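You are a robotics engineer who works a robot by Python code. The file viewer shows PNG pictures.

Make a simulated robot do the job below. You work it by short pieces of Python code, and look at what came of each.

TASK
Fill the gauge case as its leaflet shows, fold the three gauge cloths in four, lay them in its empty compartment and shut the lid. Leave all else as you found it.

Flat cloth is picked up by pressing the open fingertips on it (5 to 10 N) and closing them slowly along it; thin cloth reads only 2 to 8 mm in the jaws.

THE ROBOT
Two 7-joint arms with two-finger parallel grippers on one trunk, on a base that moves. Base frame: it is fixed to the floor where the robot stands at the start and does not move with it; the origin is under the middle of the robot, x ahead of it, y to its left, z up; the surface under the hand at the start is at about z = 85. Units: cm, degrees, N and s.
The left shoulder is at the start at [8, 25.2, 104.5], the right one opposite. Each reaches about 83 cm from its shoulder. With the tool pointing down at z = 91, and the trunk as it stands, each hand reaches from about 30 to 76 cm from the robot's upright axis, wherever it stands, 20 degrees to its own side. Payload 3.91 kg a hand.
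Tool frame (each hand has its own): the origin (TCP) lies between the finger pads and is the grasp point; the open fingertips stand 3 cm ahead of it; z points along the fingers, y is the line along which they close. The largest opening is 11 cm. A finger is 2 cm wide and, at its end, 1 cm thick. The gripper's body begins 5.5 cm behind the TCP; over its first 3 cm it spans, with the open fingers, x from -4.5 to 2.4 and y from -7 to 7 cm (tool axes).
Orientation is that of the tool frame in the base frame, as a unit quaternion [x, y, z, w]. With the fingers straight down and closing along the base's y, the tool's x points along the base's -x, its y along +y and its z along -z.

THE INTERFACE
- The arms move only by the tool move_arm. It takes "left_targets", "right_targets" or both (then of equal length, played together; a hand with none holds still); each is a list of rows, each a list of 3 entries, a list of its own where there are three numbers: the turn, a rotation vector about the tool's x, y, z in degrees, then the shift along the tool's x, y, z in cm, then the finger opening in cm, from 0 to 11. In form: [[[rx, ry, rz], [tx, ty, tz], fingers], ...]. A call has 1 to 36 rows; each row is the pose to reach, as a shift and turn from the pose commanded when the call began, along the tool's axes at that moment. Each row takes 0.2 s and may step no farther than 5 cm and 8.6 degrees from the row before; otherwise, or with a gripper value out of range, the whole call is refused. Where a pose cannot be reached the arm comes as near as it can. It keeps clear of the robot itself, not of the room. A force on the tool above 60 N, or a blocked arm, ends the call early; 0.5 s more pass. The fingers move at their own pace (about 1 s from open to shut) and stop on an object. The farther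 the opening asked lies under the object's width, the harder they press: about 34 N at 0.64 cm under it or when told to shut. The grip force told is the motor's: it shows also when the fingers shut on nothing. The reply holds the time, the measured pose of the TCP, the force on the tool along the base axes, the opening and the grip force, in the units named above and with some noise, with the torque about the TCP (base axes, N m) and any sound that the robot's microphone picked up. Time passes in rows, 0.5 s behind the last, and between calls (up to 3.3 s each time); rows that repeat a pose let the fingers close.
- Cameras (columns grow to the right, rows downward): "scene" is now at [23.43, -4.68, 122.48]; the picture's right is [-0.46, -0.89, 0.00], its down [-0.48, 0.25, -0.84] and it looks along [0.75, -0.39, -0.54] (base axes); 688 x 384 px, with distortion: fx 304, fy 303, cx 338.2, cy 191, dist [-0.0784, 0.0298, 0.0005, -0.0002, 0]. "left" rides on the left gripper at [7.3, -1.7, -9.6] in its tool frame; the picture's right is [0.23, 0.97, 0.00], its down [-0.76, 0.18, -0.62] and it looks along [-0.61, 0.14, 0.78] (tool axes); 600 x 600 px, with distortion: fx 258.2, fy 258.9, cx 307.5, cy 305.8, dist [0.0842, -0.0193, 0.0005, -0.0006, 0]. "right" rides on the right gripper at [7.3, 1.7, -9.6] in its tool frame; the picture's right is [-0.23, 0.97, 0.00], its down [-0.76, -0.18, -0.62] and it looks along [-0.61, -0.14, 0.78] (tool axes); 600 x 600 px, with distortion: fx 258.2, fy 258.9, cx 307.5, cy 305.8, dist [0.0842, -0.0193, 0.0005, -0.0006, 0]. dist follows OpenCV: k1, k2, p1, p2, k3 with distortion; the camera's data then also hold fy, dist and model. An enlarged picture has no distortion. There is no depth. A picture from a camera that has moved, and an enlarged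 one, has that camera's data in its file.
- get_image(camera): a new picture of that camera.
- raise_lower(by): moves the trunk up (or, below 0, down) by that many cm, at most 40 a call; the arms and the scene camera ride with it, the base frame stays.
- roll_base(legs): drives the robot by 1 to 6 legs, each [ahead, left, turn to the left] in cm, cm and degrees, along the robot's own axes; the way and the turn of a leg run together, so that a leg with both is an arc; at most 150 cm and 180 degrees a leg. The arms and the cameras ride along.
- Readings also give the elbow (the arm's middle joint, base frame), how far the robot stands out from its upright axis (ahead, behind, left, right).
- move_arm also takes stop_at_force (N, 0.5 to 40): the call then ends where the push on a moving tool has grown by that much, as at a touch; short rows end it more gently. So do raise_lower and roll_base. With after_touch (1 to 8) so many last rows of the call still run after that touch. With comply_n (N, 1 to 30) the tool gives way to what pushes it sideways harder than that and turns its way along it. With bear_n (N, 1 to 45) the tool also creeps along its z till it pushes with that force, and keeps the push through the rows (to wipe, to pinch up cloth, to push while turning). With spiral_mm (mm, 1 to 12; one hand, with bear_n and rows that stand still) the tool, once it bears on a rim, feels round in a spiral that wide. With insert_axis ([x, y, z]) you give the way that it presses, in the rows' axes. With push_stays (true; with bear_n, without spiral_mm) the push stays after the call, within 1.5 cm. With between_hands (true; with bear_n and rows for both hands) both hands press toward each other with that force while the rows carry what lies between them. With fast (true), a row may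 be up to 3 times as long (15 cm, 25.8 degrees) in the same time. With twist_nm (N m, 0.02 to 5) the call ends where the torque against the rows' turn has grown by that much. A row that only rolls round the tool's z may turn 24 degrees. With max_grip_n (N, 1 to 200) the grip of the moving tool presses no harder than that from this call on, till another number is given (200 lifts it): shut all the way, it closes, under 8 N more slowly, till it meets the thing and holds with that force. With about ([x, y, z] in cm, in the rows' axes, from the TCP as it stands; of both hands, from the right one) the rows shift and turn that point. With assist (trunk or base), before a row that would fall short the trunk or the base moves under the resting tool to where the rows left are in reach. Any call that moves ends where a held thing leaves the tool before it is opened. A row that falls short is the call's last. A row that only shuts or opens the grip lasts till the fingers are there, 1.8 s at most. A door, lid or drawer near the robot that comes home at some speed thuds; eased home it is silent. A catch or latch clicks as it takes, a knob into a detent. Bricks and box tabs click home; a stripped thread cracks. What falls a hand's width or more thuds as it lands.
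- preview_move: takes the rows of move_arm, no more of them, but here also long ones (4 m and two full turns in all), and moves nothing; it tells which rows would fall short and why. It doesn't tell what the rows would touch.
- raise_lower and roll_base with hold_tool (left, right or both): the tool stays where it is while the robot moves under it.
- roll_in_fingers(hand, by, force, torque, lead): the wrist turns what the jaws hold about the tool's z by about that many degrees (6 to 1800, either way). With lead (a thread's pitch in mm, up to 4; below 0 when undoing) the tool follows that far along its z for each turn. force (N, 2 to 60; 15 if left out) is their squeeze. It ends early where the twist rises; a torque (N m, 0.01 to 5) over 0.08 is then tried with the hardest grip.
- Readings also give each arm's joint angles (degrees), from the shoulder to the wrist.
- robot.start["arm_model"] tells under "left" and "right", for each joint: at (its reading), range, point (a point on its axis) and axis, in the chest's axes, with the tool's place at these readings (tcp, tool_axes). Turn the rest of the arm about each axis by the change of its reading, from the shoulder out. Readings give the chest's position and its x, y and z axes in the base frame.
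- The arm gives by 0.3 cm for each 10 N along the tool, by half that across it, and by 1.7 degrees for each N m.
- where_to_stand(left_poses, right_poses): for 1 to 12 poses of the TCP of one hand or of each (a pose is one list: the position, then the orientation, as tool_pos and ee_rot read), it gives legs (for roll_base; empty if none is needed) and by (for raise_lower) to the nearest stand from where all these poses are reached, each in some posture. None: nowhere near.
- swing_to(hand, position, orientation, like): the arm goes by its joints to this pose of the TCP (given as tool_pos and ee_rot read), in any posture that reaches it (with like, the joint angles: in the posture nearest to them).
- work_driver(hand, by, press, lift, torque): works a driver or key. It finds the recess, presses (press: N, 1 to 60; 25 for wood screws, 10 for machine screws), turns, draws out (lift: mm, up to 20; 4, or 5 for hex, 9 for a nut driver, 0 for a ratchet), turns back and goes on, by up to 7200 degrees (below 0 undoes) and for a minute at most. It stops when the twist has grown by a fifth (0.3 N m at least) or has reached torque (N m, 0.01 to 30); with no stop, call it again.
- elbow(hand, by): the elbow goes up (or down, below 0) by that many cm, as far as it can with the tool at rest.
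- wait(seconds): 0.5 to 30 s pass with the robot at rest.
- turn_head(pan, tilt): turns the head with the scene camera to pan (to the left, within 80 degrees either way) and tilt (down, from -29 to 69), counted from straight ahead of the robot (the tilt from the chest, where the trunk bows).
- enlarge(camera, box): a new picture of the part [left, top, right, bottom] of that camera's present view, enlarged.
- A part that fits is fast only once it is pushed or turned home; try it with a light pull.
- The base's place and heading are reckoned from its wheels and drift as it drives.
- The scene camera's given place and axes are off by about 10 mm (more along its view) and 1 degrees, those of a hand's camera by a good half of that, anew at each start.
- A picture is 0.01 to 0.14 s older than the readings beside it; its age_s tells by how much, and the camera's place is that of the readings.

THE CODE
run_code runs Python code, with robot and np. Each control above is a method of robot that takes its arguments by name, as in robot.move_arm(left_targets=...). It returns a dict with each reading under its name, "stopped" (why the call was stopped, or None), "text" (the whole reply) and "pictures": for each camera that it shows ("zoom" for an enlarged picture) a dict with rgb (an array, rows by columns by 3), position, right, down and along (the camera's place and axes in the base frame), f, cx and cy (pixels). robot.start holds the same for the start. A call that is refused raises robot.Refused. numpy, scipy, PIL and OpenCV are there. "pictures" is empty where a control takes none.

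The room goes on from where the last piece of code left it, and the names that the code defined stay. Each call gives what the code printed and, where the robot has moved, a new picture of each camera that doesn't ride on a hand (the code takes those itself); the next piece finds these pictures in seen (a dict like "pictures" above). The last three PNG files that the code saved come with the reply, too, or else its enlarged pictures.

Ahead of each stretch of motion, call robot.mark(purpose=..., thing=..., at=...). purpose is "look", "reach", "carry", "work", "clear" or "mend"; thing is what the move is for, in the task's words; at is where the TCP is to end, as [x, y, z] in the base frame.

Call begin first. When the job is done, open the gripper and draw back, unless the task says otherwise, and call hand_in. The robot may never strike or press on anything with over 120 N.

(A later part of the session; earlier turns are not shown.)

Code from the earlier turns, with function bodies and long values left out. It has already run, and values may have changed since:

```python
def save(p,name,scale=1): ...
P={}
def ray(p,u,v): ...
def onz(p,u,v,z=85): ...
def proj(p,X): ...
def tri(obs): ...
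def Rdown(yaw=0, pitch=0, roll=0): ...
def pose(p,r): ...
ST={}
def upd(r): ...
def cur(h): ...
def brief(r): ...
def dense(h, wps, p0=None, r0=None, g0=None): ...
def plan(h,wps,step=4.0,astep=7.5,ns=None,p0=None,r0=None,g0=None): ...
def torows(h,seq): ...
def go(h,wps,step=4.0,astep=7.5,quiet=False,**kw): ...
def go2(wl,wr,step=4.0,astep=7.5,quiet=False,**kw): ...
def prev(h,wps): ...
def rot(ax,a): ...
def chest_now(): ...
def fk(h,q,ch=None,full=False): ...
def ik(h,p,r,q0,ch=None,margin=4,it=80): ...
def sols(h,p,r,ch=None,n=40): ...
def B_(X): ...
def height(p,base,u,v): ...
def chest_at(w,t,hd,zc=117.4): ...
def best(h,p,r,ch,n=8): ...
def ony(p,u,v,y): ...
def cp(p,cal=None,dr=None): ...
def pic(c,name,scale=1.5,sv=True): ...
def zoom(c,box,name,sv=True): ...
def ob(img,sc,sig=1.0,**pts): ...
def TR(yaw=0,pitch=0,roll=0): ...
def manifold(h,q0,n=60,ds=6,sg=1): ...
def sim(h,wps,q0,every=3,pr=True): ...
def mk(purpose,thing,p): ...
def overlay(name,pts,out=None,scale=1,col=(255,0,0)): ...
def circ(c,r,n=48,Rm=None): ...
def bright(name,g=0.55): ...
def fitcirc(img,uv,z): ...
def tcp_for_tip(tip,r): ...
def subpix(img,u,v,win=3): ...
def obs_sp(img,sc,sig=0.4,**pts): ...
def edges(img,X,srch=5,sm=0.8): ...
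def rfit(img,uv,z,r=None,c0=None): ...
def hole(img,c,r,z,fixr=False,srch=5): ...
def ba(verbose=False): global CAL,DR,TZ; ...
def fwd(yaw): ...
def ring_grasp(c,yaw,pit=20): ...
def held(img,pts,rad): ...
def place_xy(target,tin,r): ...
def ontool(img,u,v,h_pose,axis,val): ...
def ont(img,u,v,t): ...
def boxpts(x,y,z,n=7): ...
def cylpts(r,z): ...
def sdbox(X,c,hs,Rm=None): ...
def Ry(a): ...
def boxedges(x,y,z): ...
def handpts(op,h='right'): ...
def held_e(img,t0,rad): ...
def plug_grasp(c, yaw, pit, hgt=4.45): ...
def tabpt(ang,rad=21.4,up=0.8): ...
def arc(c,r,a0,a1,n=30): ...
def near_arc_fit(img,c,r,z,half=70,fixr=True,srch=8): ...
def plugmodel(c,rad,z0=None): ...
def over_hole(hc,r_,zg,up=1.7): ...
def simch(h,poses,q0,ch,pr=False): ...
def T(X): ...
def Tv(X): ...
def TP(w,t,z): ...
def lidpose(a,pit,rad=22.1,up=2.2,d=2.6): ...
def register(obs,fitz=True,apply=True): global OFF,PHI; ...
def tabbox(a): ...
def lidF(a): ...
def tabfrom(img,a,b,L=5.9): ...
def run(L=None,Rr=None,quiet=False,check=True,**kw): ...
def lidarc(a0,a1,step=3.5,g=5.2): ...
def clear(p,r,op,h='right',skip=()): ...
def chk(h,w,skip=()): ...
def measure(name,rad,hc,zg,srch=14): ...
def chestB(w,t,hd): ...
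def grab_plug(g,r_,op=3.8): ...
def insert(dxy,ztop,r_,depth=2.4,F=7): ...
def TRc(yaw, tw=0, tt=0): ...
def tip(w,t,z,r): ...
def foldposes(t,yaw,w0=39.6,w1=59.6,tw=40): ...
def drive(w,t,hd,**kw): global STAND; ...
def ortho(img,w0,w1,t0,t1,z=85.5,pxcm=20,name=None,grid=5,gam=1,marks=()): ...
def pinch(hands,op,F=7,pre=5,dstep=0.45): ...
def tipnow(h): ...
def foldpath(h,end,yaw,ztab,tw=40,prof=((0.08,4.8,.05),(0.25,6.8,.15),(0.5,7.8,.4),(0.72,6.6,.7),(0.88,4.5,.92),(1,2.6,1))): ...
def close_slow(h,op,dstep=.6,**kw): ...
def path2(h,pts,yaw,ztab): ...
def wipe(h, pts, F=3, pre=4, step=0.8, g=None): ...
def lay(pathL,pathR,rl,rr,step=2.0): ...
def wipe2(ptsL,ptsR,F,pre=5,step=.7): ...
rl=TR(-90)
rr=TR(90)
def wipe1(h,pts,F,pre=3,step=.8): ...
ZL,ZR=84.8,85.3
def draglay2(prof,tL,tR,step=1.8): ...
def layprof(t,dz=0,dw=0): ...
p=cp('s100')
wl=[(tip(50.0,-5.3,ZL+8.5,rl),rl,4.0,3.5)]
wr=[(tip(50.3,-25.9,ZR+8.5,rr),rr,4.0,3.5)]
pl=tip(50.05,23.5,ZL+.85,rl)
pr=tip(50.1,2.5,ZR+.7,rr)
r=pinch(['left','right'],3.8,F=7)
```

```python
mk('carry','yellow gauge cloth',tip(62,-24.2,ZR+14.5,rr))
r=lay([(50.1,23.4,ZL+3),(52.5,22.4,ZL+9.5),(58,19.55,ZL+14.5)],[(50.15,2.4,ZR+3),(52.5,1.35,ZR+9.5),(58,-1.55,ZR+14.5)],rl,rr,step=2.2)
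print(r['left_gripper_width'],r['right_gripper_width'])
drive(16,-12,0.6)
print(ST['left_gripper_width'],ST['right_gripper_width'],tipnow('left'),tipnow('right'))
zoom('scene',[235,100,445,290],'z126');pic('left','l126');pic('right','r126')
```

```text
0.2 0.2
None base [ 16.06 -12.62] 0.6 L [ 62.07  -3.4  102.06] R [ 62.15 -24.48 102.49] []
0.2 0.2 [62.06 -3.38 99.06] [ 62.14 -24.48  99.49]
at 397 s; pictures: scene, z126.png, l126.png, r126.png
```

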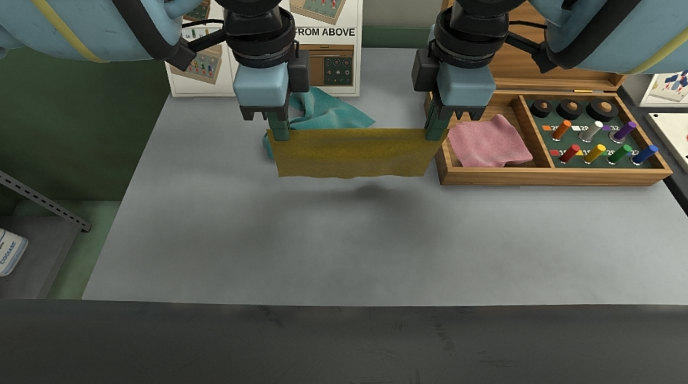

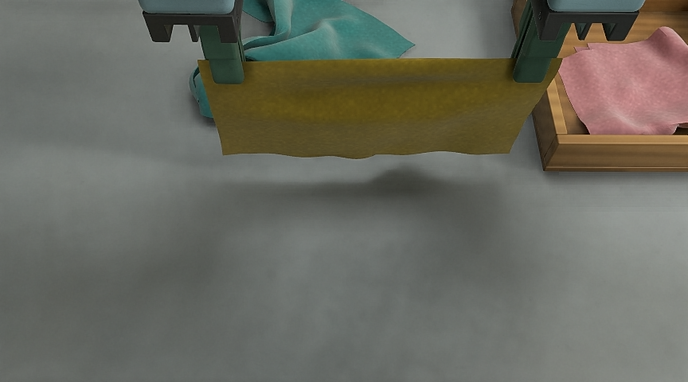

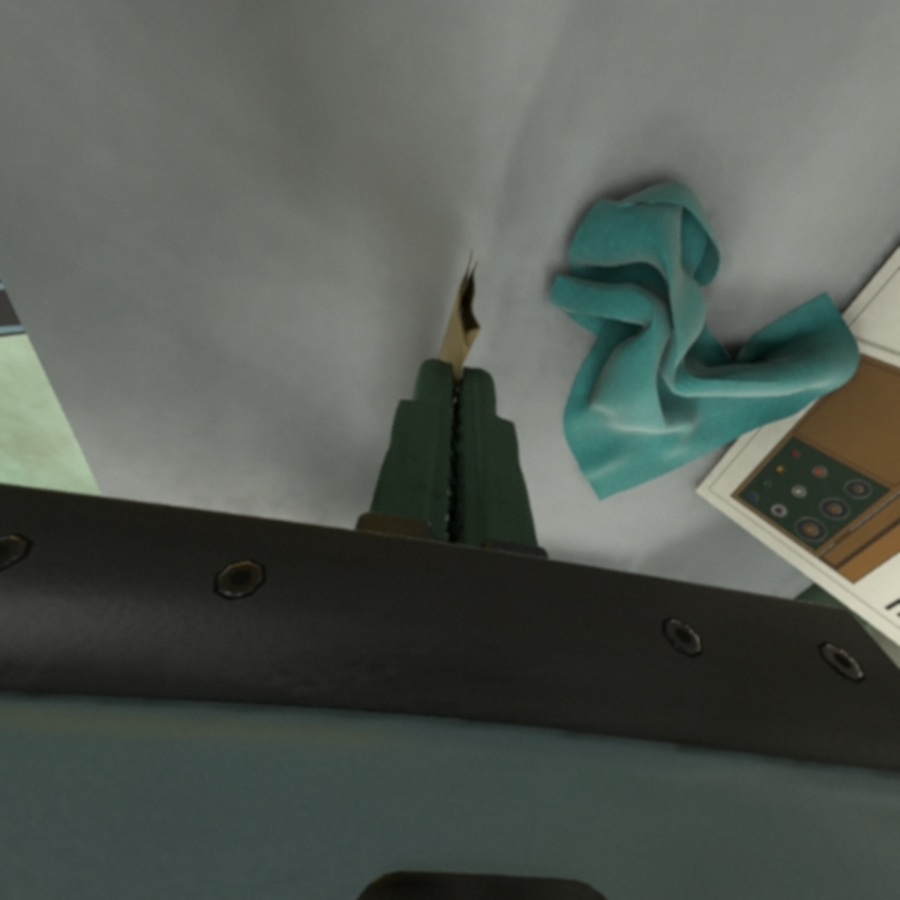

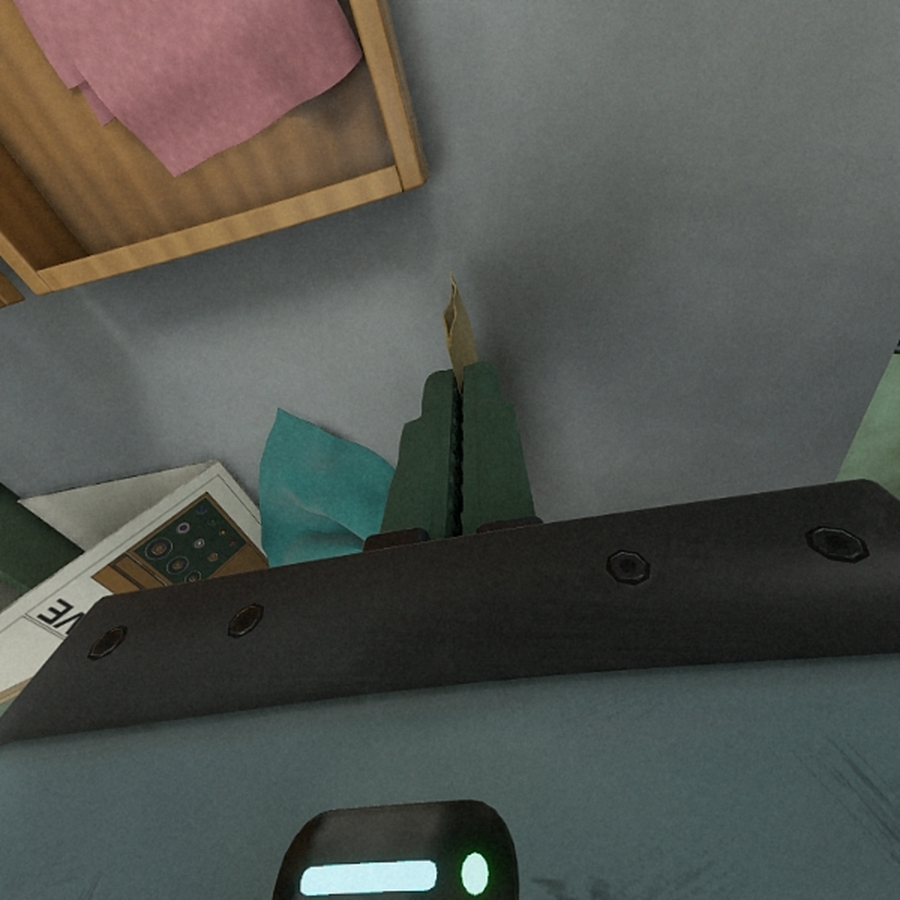

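```python
def release2(w0,tL,tR,endL,endR):
    a1=TRc(-90,-9);b1=TRc(90,-9);a2=TRc(-90,-5);b2=TRc(90,-5);rb=TR(35)
    wl=[(tip(w0-.3,tL,ZL+1.4,a1),a1,1.2,.3),(tip(w0-.9,tL,ZL+1.5,a2),a2,2.4,.4),(tip(w0-.9,tL+.4,ZL+4.5,rl),rl,2.8,2),(tip(*endL,rl),rl,3.8,3)]
    wr=[(tip(w0-.3,tR,ZR+1.4,b1),b1,1.2,.3),(tip(w0-.9,tR,ZR+1.5,b2),b2,2.4,.4),(tip(w0-.9,tR-.2,ZR+4.5,rr),rr,2.8,2),(tip(*endR,rb),rb,8.5,3)]
    return go2(wl,wr,quiet=True)
mk('work','yellow gauge cloth',tip(48.8,-24.5,ZR+1.4,rr))
r=draglay2([(61.2,12.7,0),(59.1,10.5,-2),(55.6,6.7,-6),(52.1,3.3,-10),(48.8,1.4,-12)],-3.4,-24.5)
print(r['left_gripper_width'],r['right_gripper_width'])
mk('clear','yellow gauge cloth',tip(53.5,-27,ZR+9,rr))
r=release2(48.8,-3.4,-24.5,(54,7,ZL+9),(53,-28,ZR+9))
zoom('scene',[250,160,460,300],'z127');ortho('z127',43,67,-31,3,z=85.55,pxcm=30,gam=.9,grid=2)
```

```text
0.2 0.2
at 403 s; pictures: scene, z127.png, o_z127.png
```

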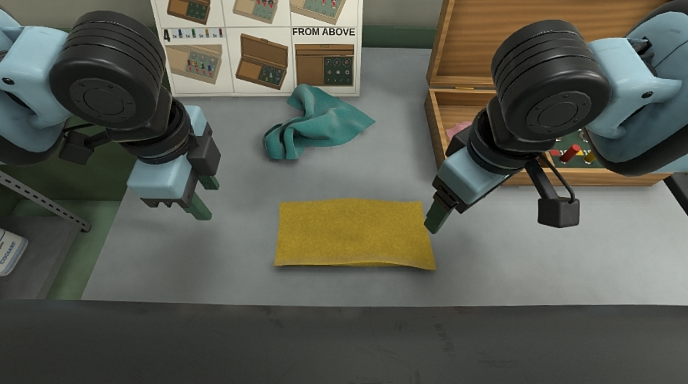

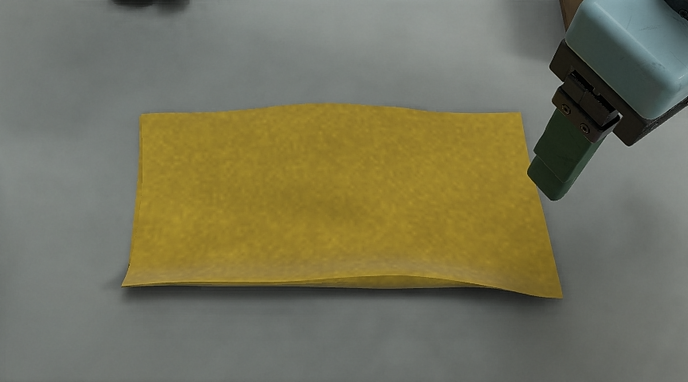

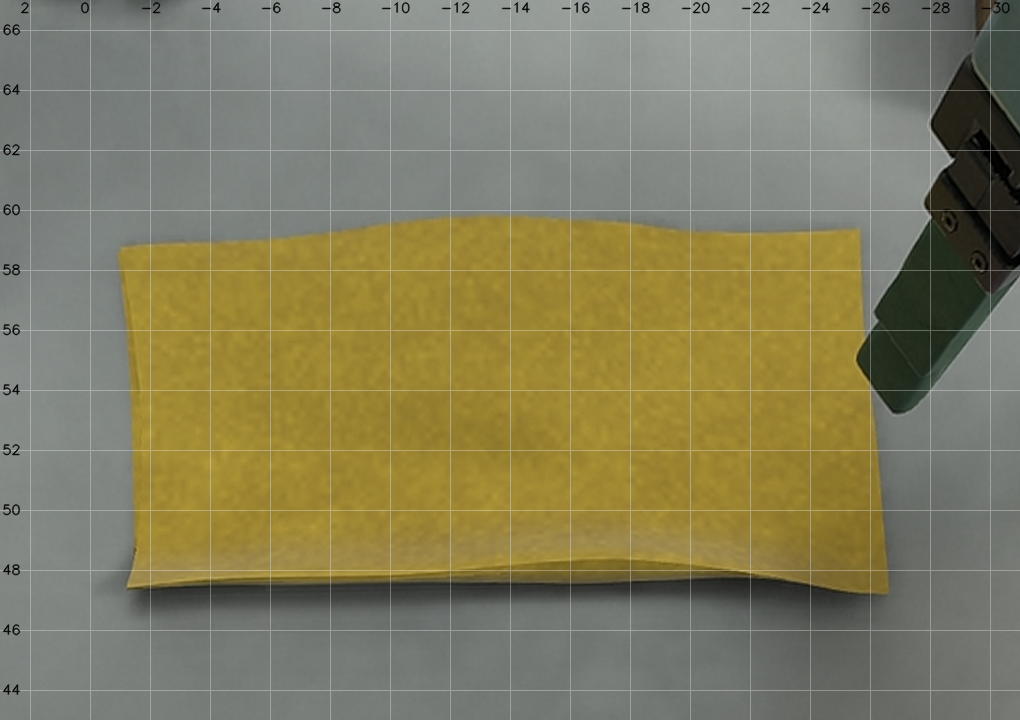

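```python
r0=TR(1)
mk('reach','yellow gauge cloth',tip(53.3,-13.7,ZR+.8,r0))
rm=TR(8)
r=go('right',[(tip(53.2,-16,ZR+6,rm),rm,8.5,3),(tip(53.3,-13.8,ZR+2.6,r0),r0,8.5,2)],quiet=True)
pic('right','r128',sv=False);ortho('r128',43,67,-31,3,z=85.55,pxcm=30,gam=.8,grid=2,marks=[tipnow('right')]);print(tipnow('right'))
print([x for x in r['text'].split('\n') if 'allow' in x], r['right_joints'] if 'right_joints' in r else [k for k in r if k.startswith('right')])
```

```text
[ 53.3  -13.74  87.92]
["right joints allow a turn about the tool's z of: [80.0, -270.0]"] ['right_tool_pos', 'right_ee_rot', 'right_contact_force', 'right_wrist_torque', 'right_gripper_width', 'right_grip_force', 'right_joint angles', 'right_elbow', "right joints allow a turn about the tool's z of"]
at 405 s; pictures: scene, o_r128.png
```

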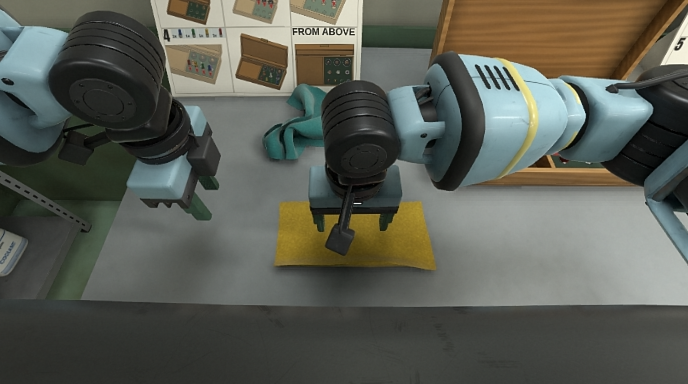

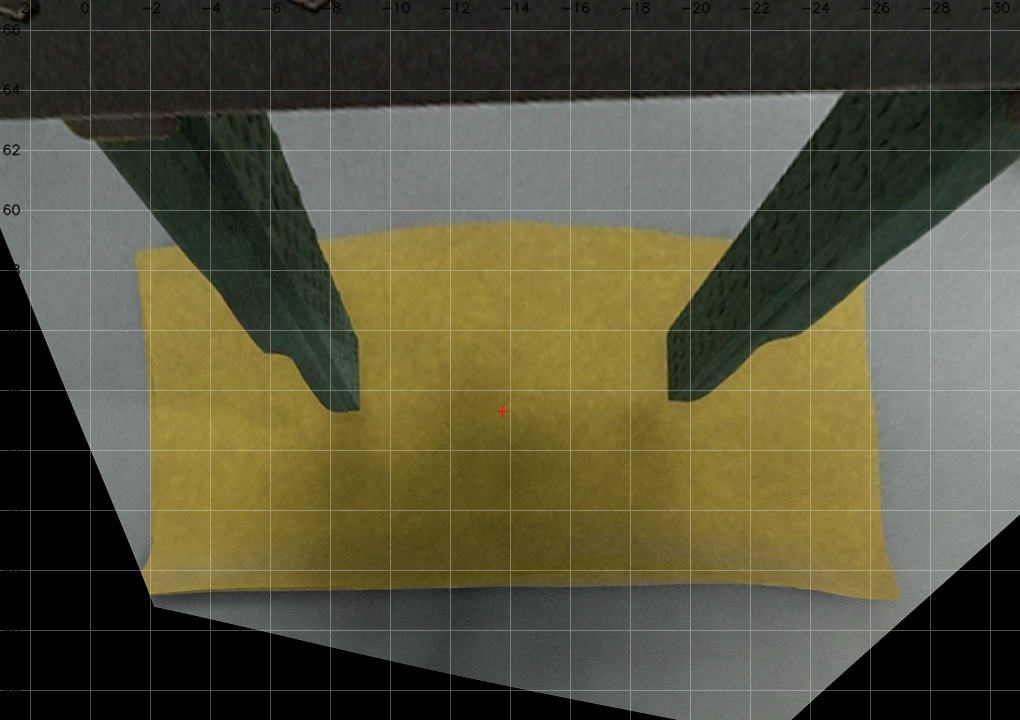

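```python
r=go('right',[(tip(53.3,-14.05,ZR+.8,r0),r0,8.5,1.2)],quiet=True)
r=pinch(['right'],8.5,F=9,pre=4,dstep=0.6)
pic('right','r129');zoom('scene',[255,160,455,300],'z129')
```

```text
right tip [ 53.34 -14.    85.36] w 0.65 g 4.3 F [-0.1, 0.6, 9.8]
None ['stops so far: 1']
at 419 s; pictures: scene, r129.png, z129.png
```

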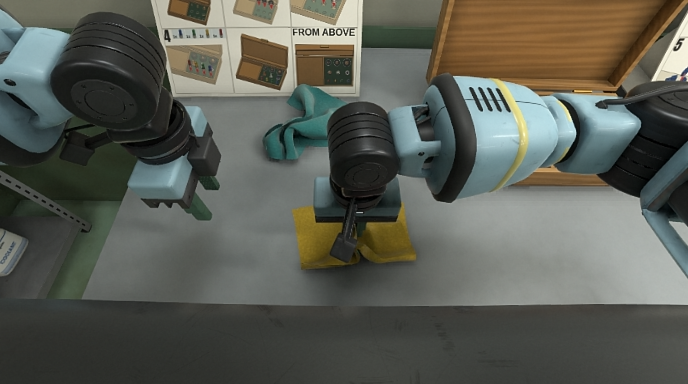

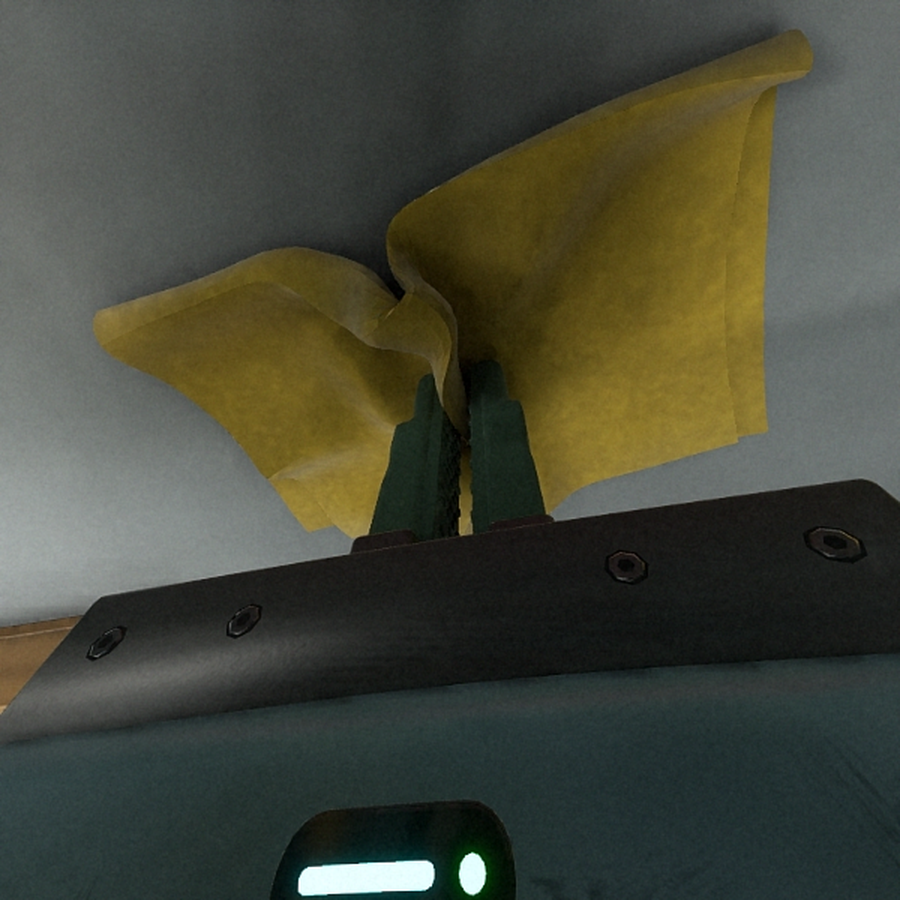

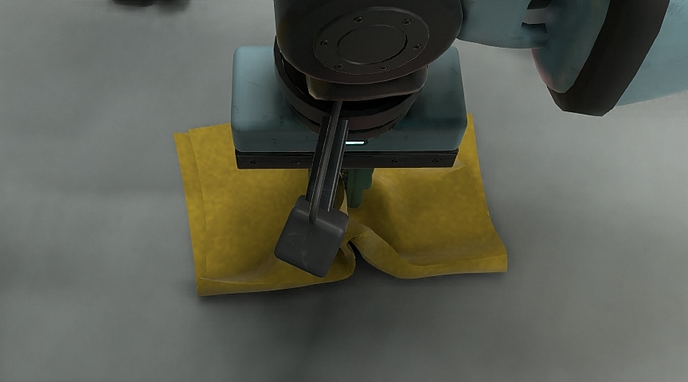

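```python
r=upd(robot.move_arm(right_targets=[[[0,0,0],[0,0,-0.15],0.0]]*2))
print(r['right_gripper_width'],r['right_grip_force'],r['right_contact_force'],r['time'])
pic('right','r130')
```

```text
0.61 3.8 [0.0, 0.8, 5.6] 419.1
at 419 s; pictures: scene, r130.png
```

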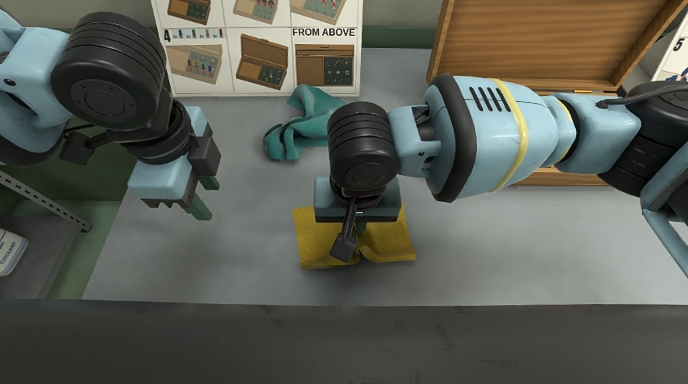

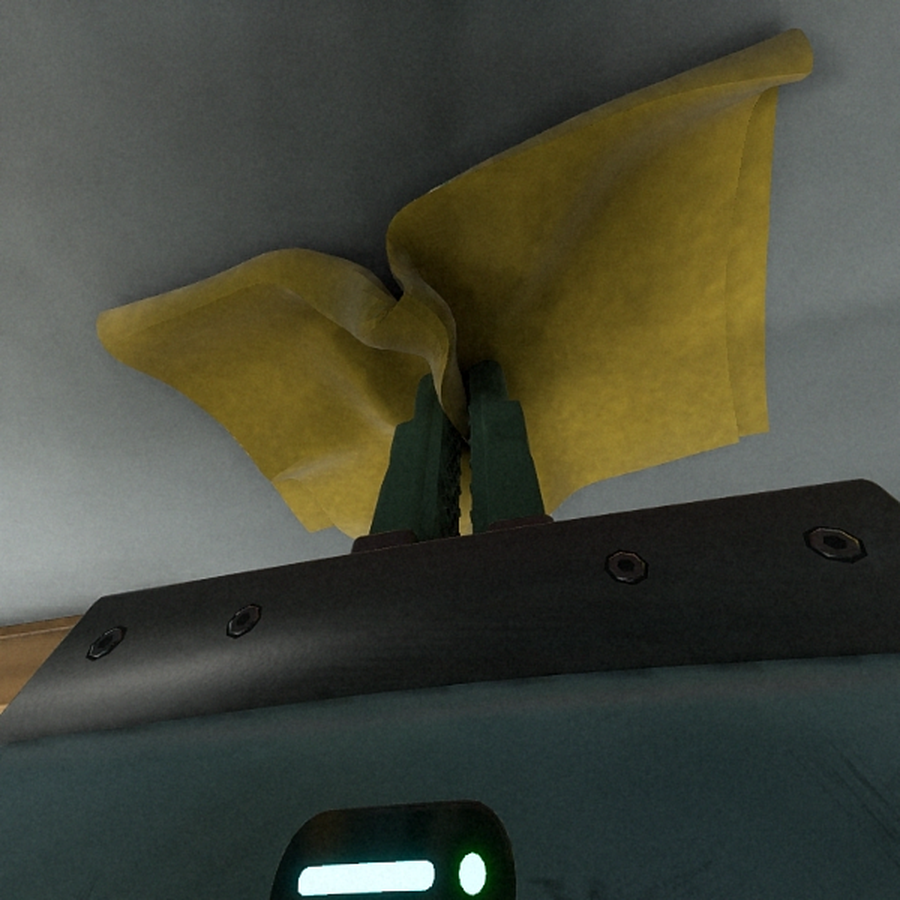

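```python
mk('carry','yellow gauge cloth',tip(60,-27,ZR+16,rr))
ra=TR(20)
r=go('right',[(tip(53.35,-14.0,ZR+3,r0),r0,0,1.2),(tip(53.6,-14.3,ZR+9.5,r0),r0,0,2),(tip(55.5,-17,ZR+14,ra),ra,0,2),(tip(60,-26,ZR+16,rr),rr,0,2)],astep=6.5,quiet=True)
print(r['right_gripper_width'],r['right_grip_force'])
pic('right','r131');zoom('scene',[370,80,510,220],'z131');bright('z131',.7)
```

```text
0.23 34.2
at 425 s; pictures: scene, r131.png, z131.png
```

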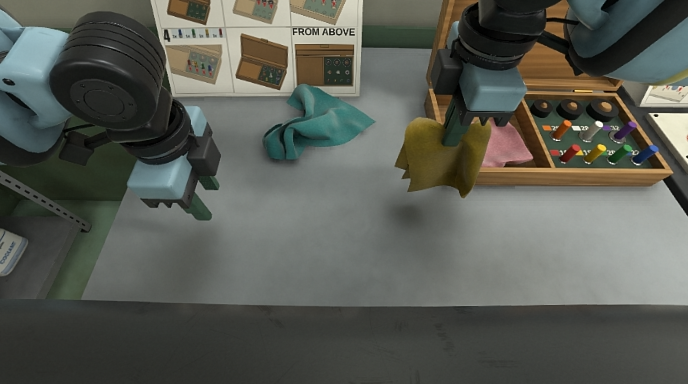

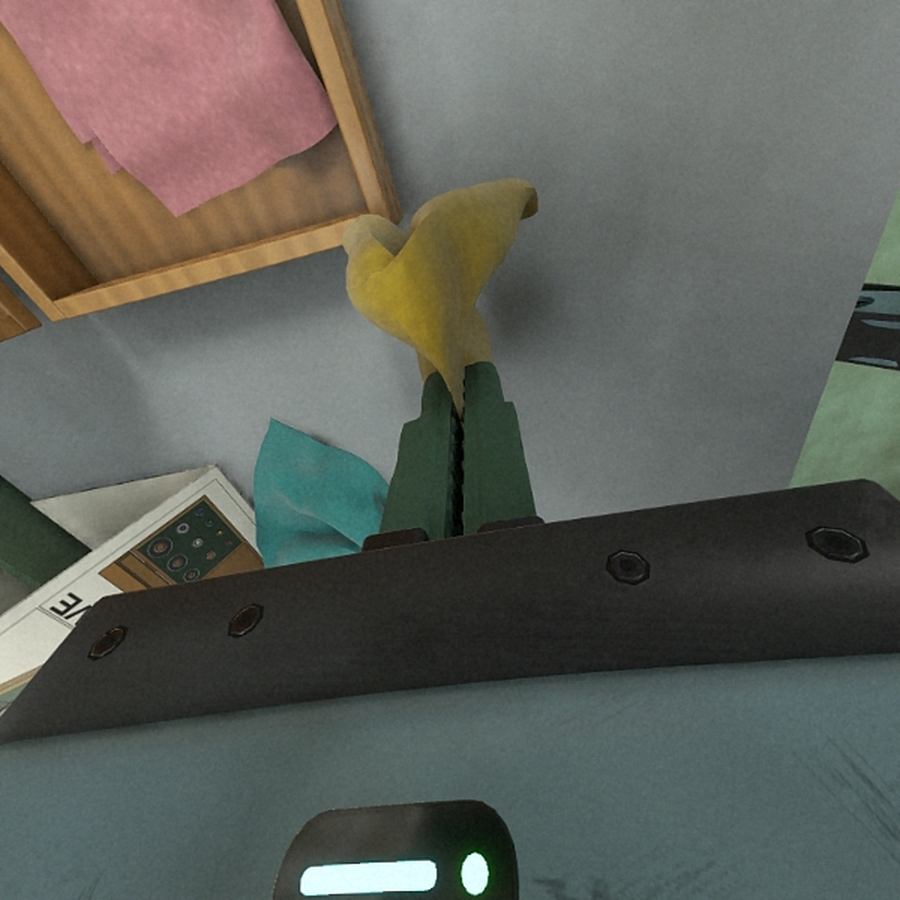

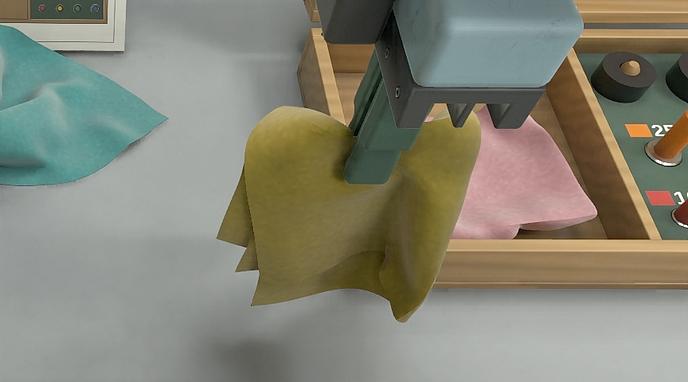

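```python
ortho('r131',56,90,-56,-24,z=89.8,pxcm=22,gam=.8,grid=2)
pic('scene','s132',sv=False);ortho('s132',56,92,-76,-24,z=89.8,pxcm=20,gam=.8,grid=2)
zoom('right',[200,90,400,290],'z132');bright('z132',.7)
```

```text
at 425 s; pictures: o_r131.png, o_s132.png, z132.png
```

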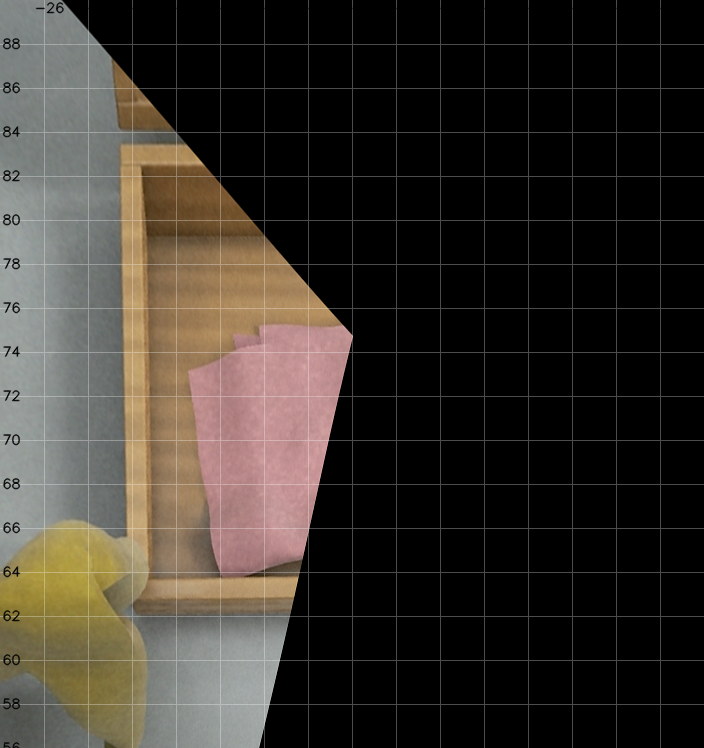

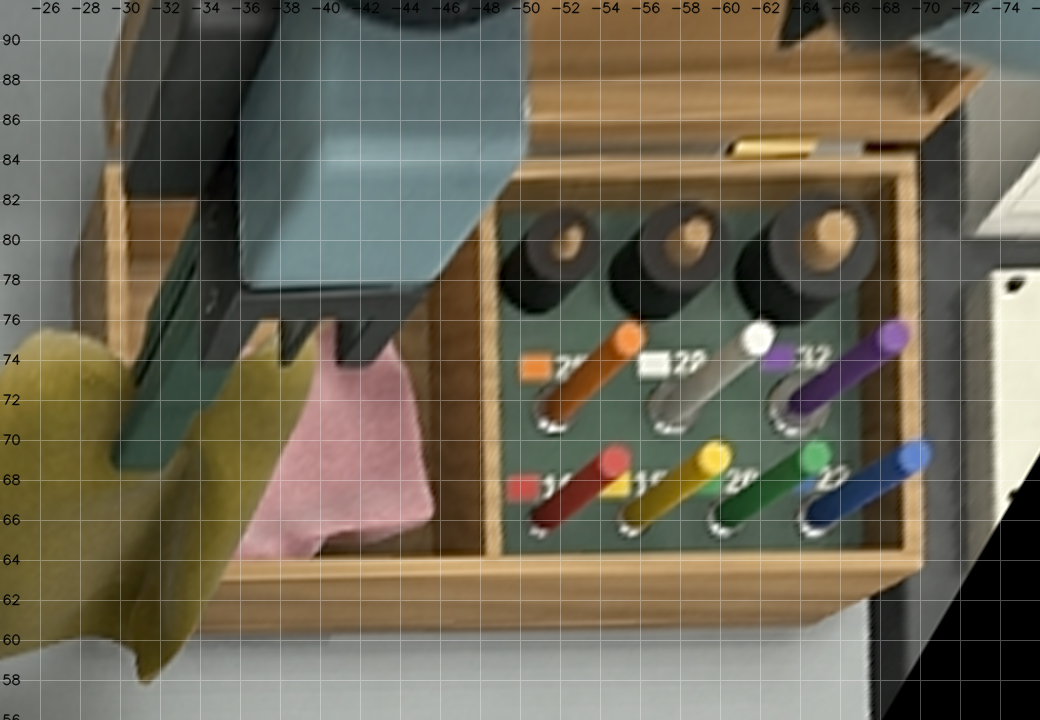

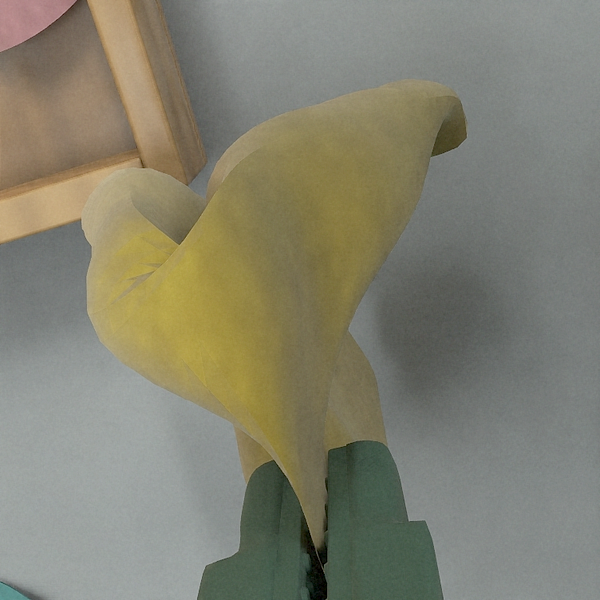

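```python
a=cp('z131');b=cp('z132')
def tri2(a,ua,b,ub):
    o1,d1=ray(a,*ua);o2,d2=ray(b,*ub);d1=d1/np.linalg.norm(d1);d2=d2/np.linalg.norm(d2)
    s=np.linalg.lstsq(np.stack([d1,-d2],1),o2-o1,rcond=None)[0];x=o1+s[0]*d1;y=o2+s[1]*d2
    return np.round(T((x+y)/2),1),round(np.linalg.norm(x-y),2)
print(tri2(a,(402,321),b,(466,145)), tipnow('right'))
for u in [(251,305),(235,272),(217,238),(280,107),(478,115)]:
    o,d=ray(a,*u);o=T(o);d=Tv(d);print(u,np.round(o+d*(60-o[0])/d[0],1))
```

```text
(array([ 55.9, -29.6,  93.3]), np.float64(0.22)) [ 59.9  -26.06 101.17]
(251, 305) [ 60.  -22.9  87.8]
(235, 272) [ 60.  -21.2  91.6]
(217, 238) [ 60.  -19.6  95. ]
(280, 107) [ 60.  -20.8 105.2]
(478, 115) [ 60.  -29.9 104.8]
at 425 s; pictures: none, as the robot has not moved
```

```python
def layprof2(t,pr): return [(tip(w_,t+(4 if i==0 else 0),z,TRc(90,tw)),TRc(90,tw),0,s) for i,(w_,z,tw,s) in enumerate(pr)]
wp=layprof2(-39.4,[(70,101.8,-15,3),(78.3,99.8,-28,3),(80.0,96.4,-33,1.8),(79.0,94.4,-35,1.5),(76.6,92.4,-38,1.5),(73.7,90.6,-41,1.5),(70.8,89.3,-43,1.3)])
seq=plan('right',wp)[0];print(len(seq),robot.preview_move(right_targets=torows('right',seq[:36]))['text'])
mk('carry','yellow gauge cloth',wp[-1][0])
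r=go('right',wp[:3],quiet=True)
print(r['right_gripper_width'],tipnow('right'))
pic('right','r133');zoom('scene',[410,50,550,180],'z133');bright('z133',.7)
```

```text
22 every row is in reach
0.23 [ 79.95 -39.39  96.33]
at 428 s; pictures: scene, r133.png, z133.png
```

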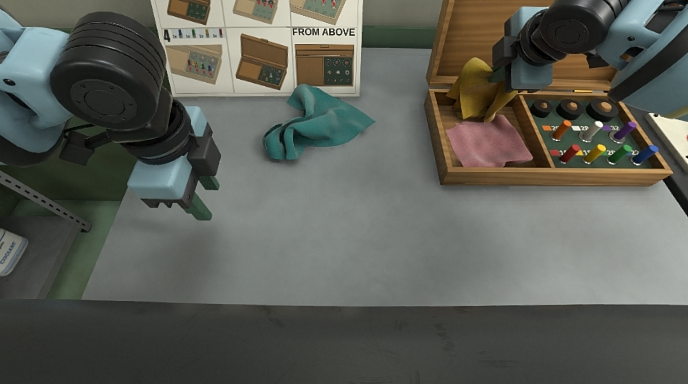

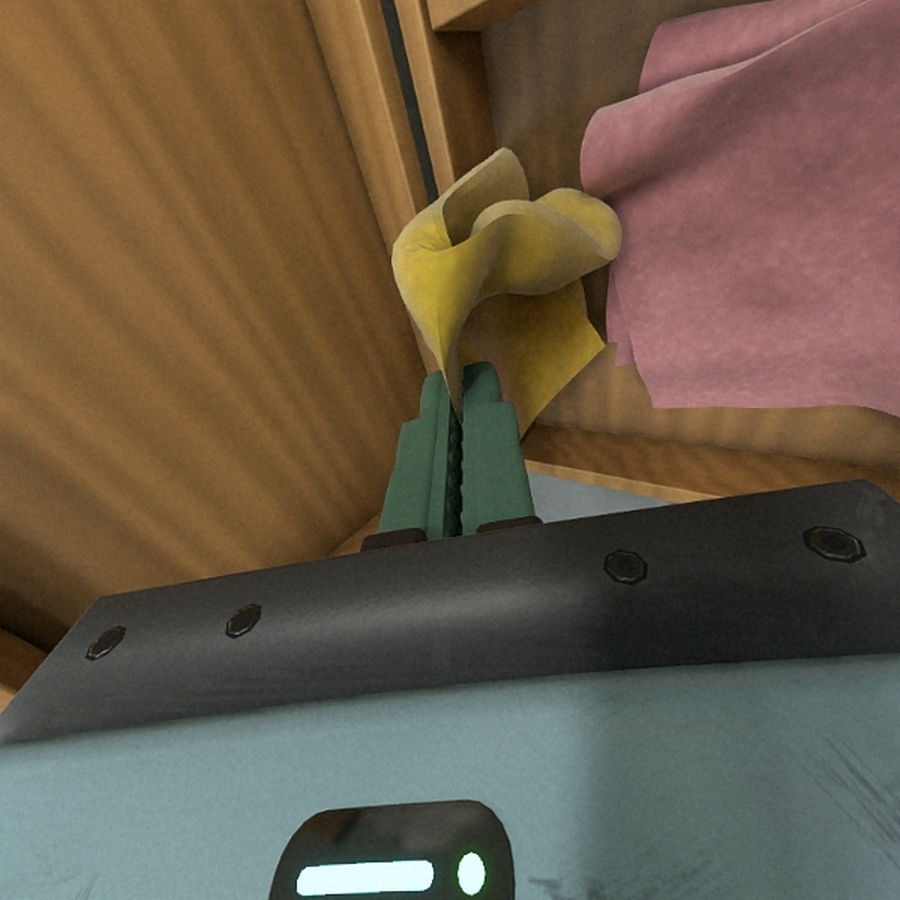

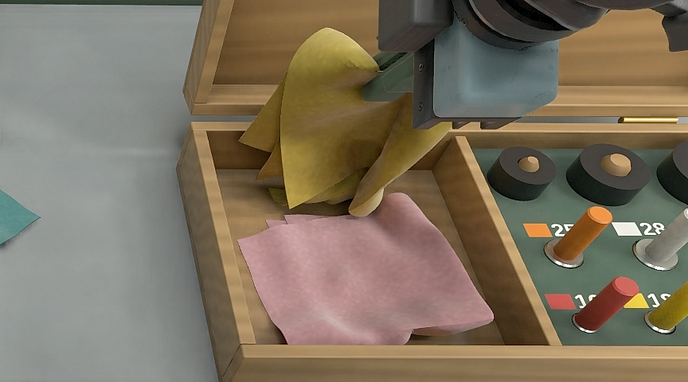

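```python
zoom('scene',[438,52,530,130],'z134');bright('z134',.6)
zoom('right',[240,80,450,300],'z135');bright('z135',.6)
```

```text
at 428 s; pictures: z134.png, z135.png
```

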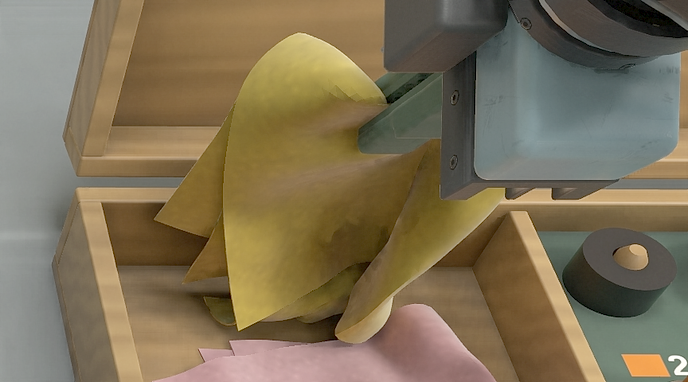

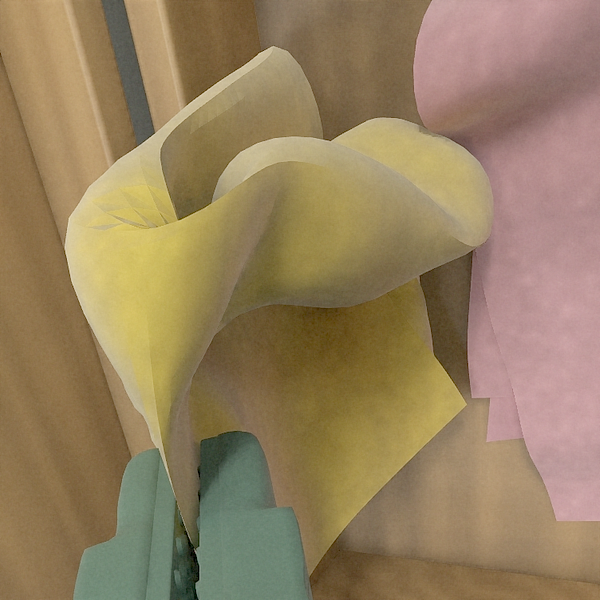

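```python
wp2=layprof2(-39.6,[(0,0,0,0),(78.4,95.2,-35,1.5),(75.8,93.0,-38,1.5),(72.8,90.9,-41,1.5),(70.0,89.5,-43,1.3)])[1:]
r=go('right',wp2,quiet=True)
print(r['right_gripper_width'],tipnow('right'),r['right_contact_force'])
pic('right','r136');zoom('scene',[425,85,525,180],'z136');bright('z136',.7)
```

```text
0.23 [ 69.98 -39.68  89.48] [0.4, -0.7, -0.4]
at 432 s; pictures: scene, r136.png, z136.png
```

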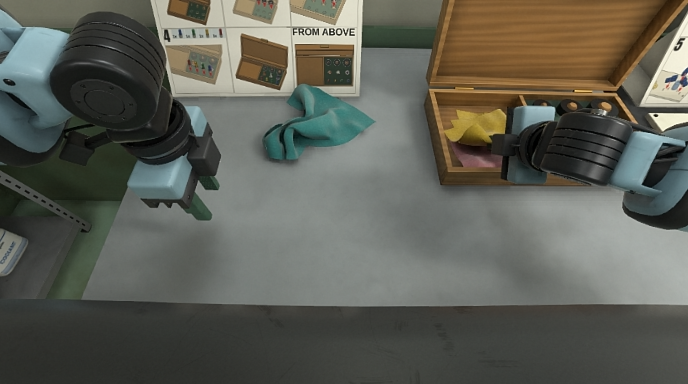

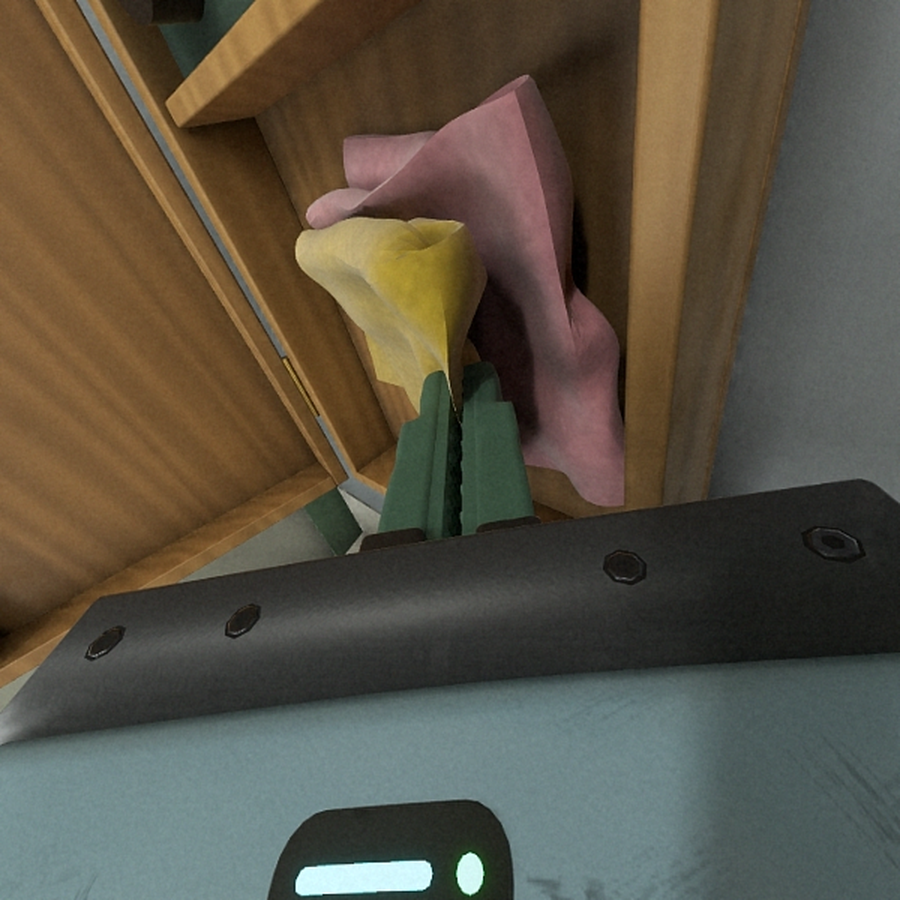

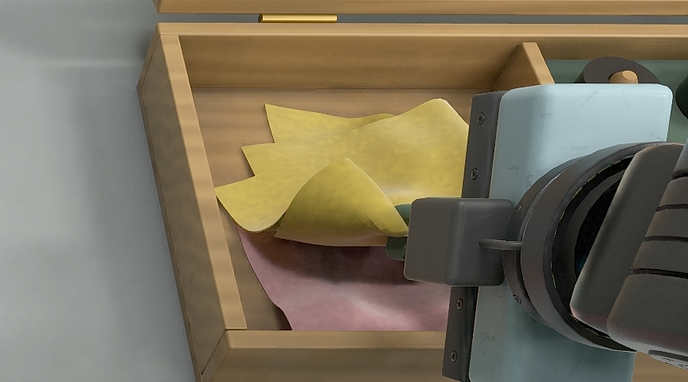

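```python
e=TRc(90,-53);e2=TRc(90,-40);e3=TRc(90,-18)
wa=[(tip(68.9,-40.4,89.6,e),e,0,.6)]
wb=[(tip(68.85,-40.4,89.7,e),e,1.2,.05),(tip(65.4,-40.4,92.6,e),e,1.4,1.2),(tip(64,-41,96,e2),e2,2,2.5),(tip(62,-44,99.5,e3),e3,3.8,3)]
seq=plan('right',wa+wb)[0];print(len(seq),robot.preview_move(right_targets=torows('right',seq[:36]))['text'])
```

```text
15 every row is in reach
at 433 s; pictures: scene
```

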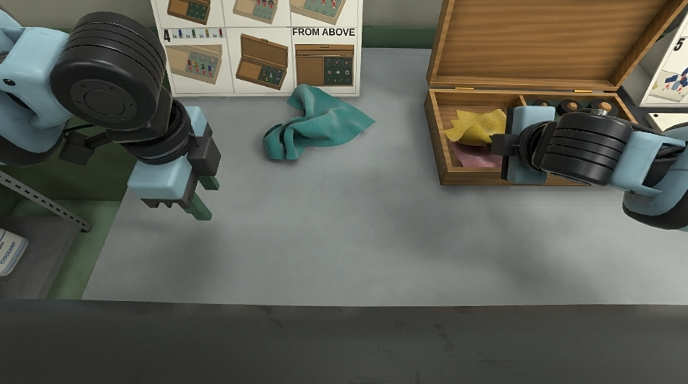

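```python
r=go('right',wa,astep=4,quiet=True);print(tipnow('right'),r['right_contact_force'])
zoom('scene',[425,85,525,180],'z137');bright('z137',.7)
mk('clear','yellow gauge cloth',wb[-1][0])
r=go('right',wb,quiet=True)
zoom('right',[150,130,400,360],'z139');bright('z139',.7);zoom('scene',[425,85,545,190],'z138');bright('z138',.7)
```

```text
[ 68.97 -40.41  89.63] [0.2, -1.4, 0.2]
at 437 s; pictures: scene, z137.png, z139.png, z138.png
```

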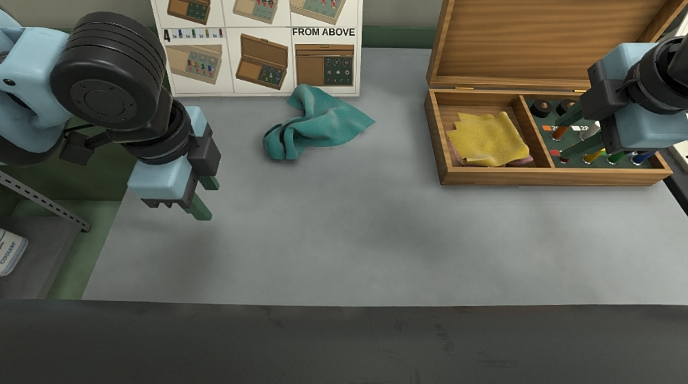

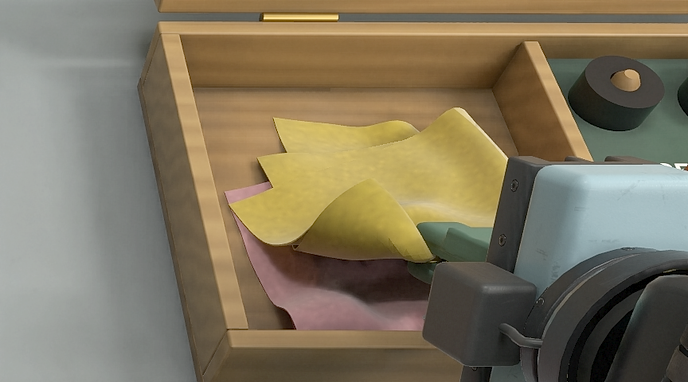

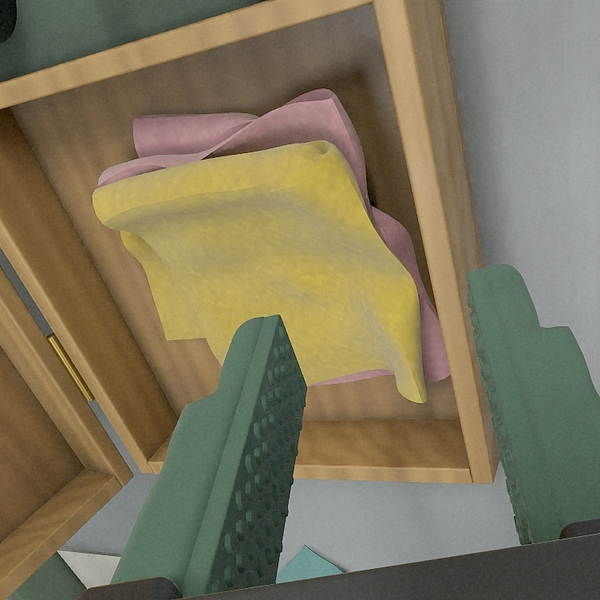

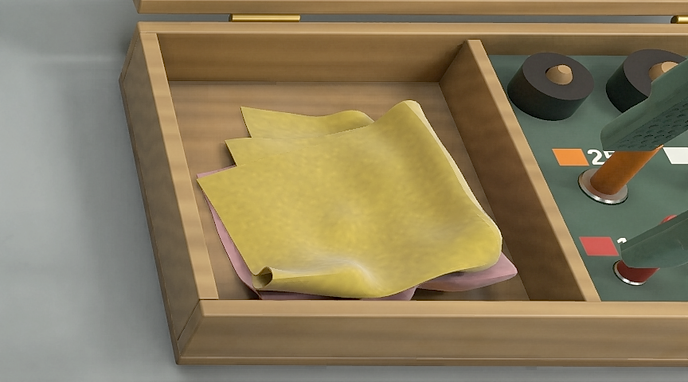

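```python
ortho('z138',60,86,-52,-28,z=87.2,pxcm=34,gam=.7,grid=2)
ortho('z139',60,86,-52,-28,z=87.2,pxcm=34,gam=.7,grid=2)
a=cp('z138');b=cp('z139')
print('far corner',tri2(a,(241,106),b,(166,340)))
print('spine far',tri2(a,(410,101),b,(96,205)))
print('double corner',tri2(a,(500,245),b,(333,150)))
print('near left',tri2(a,(262,278),b,(420,400)))
```

```text
far corner (array([ 80.7, -36. ,  86.2]), np.float64(0.04))
spine far (array([ 78.5, -44.2,  88.7]), np.float64(0.18))
double corner (array([ 66.8, -45. ,  90. ]), np.float64(0.89))
near left (array([ 66.1, -33.6,  88.5]), np.float64(0.23))
at 437 s; pictures: o_z138.png, o_z139.png
```

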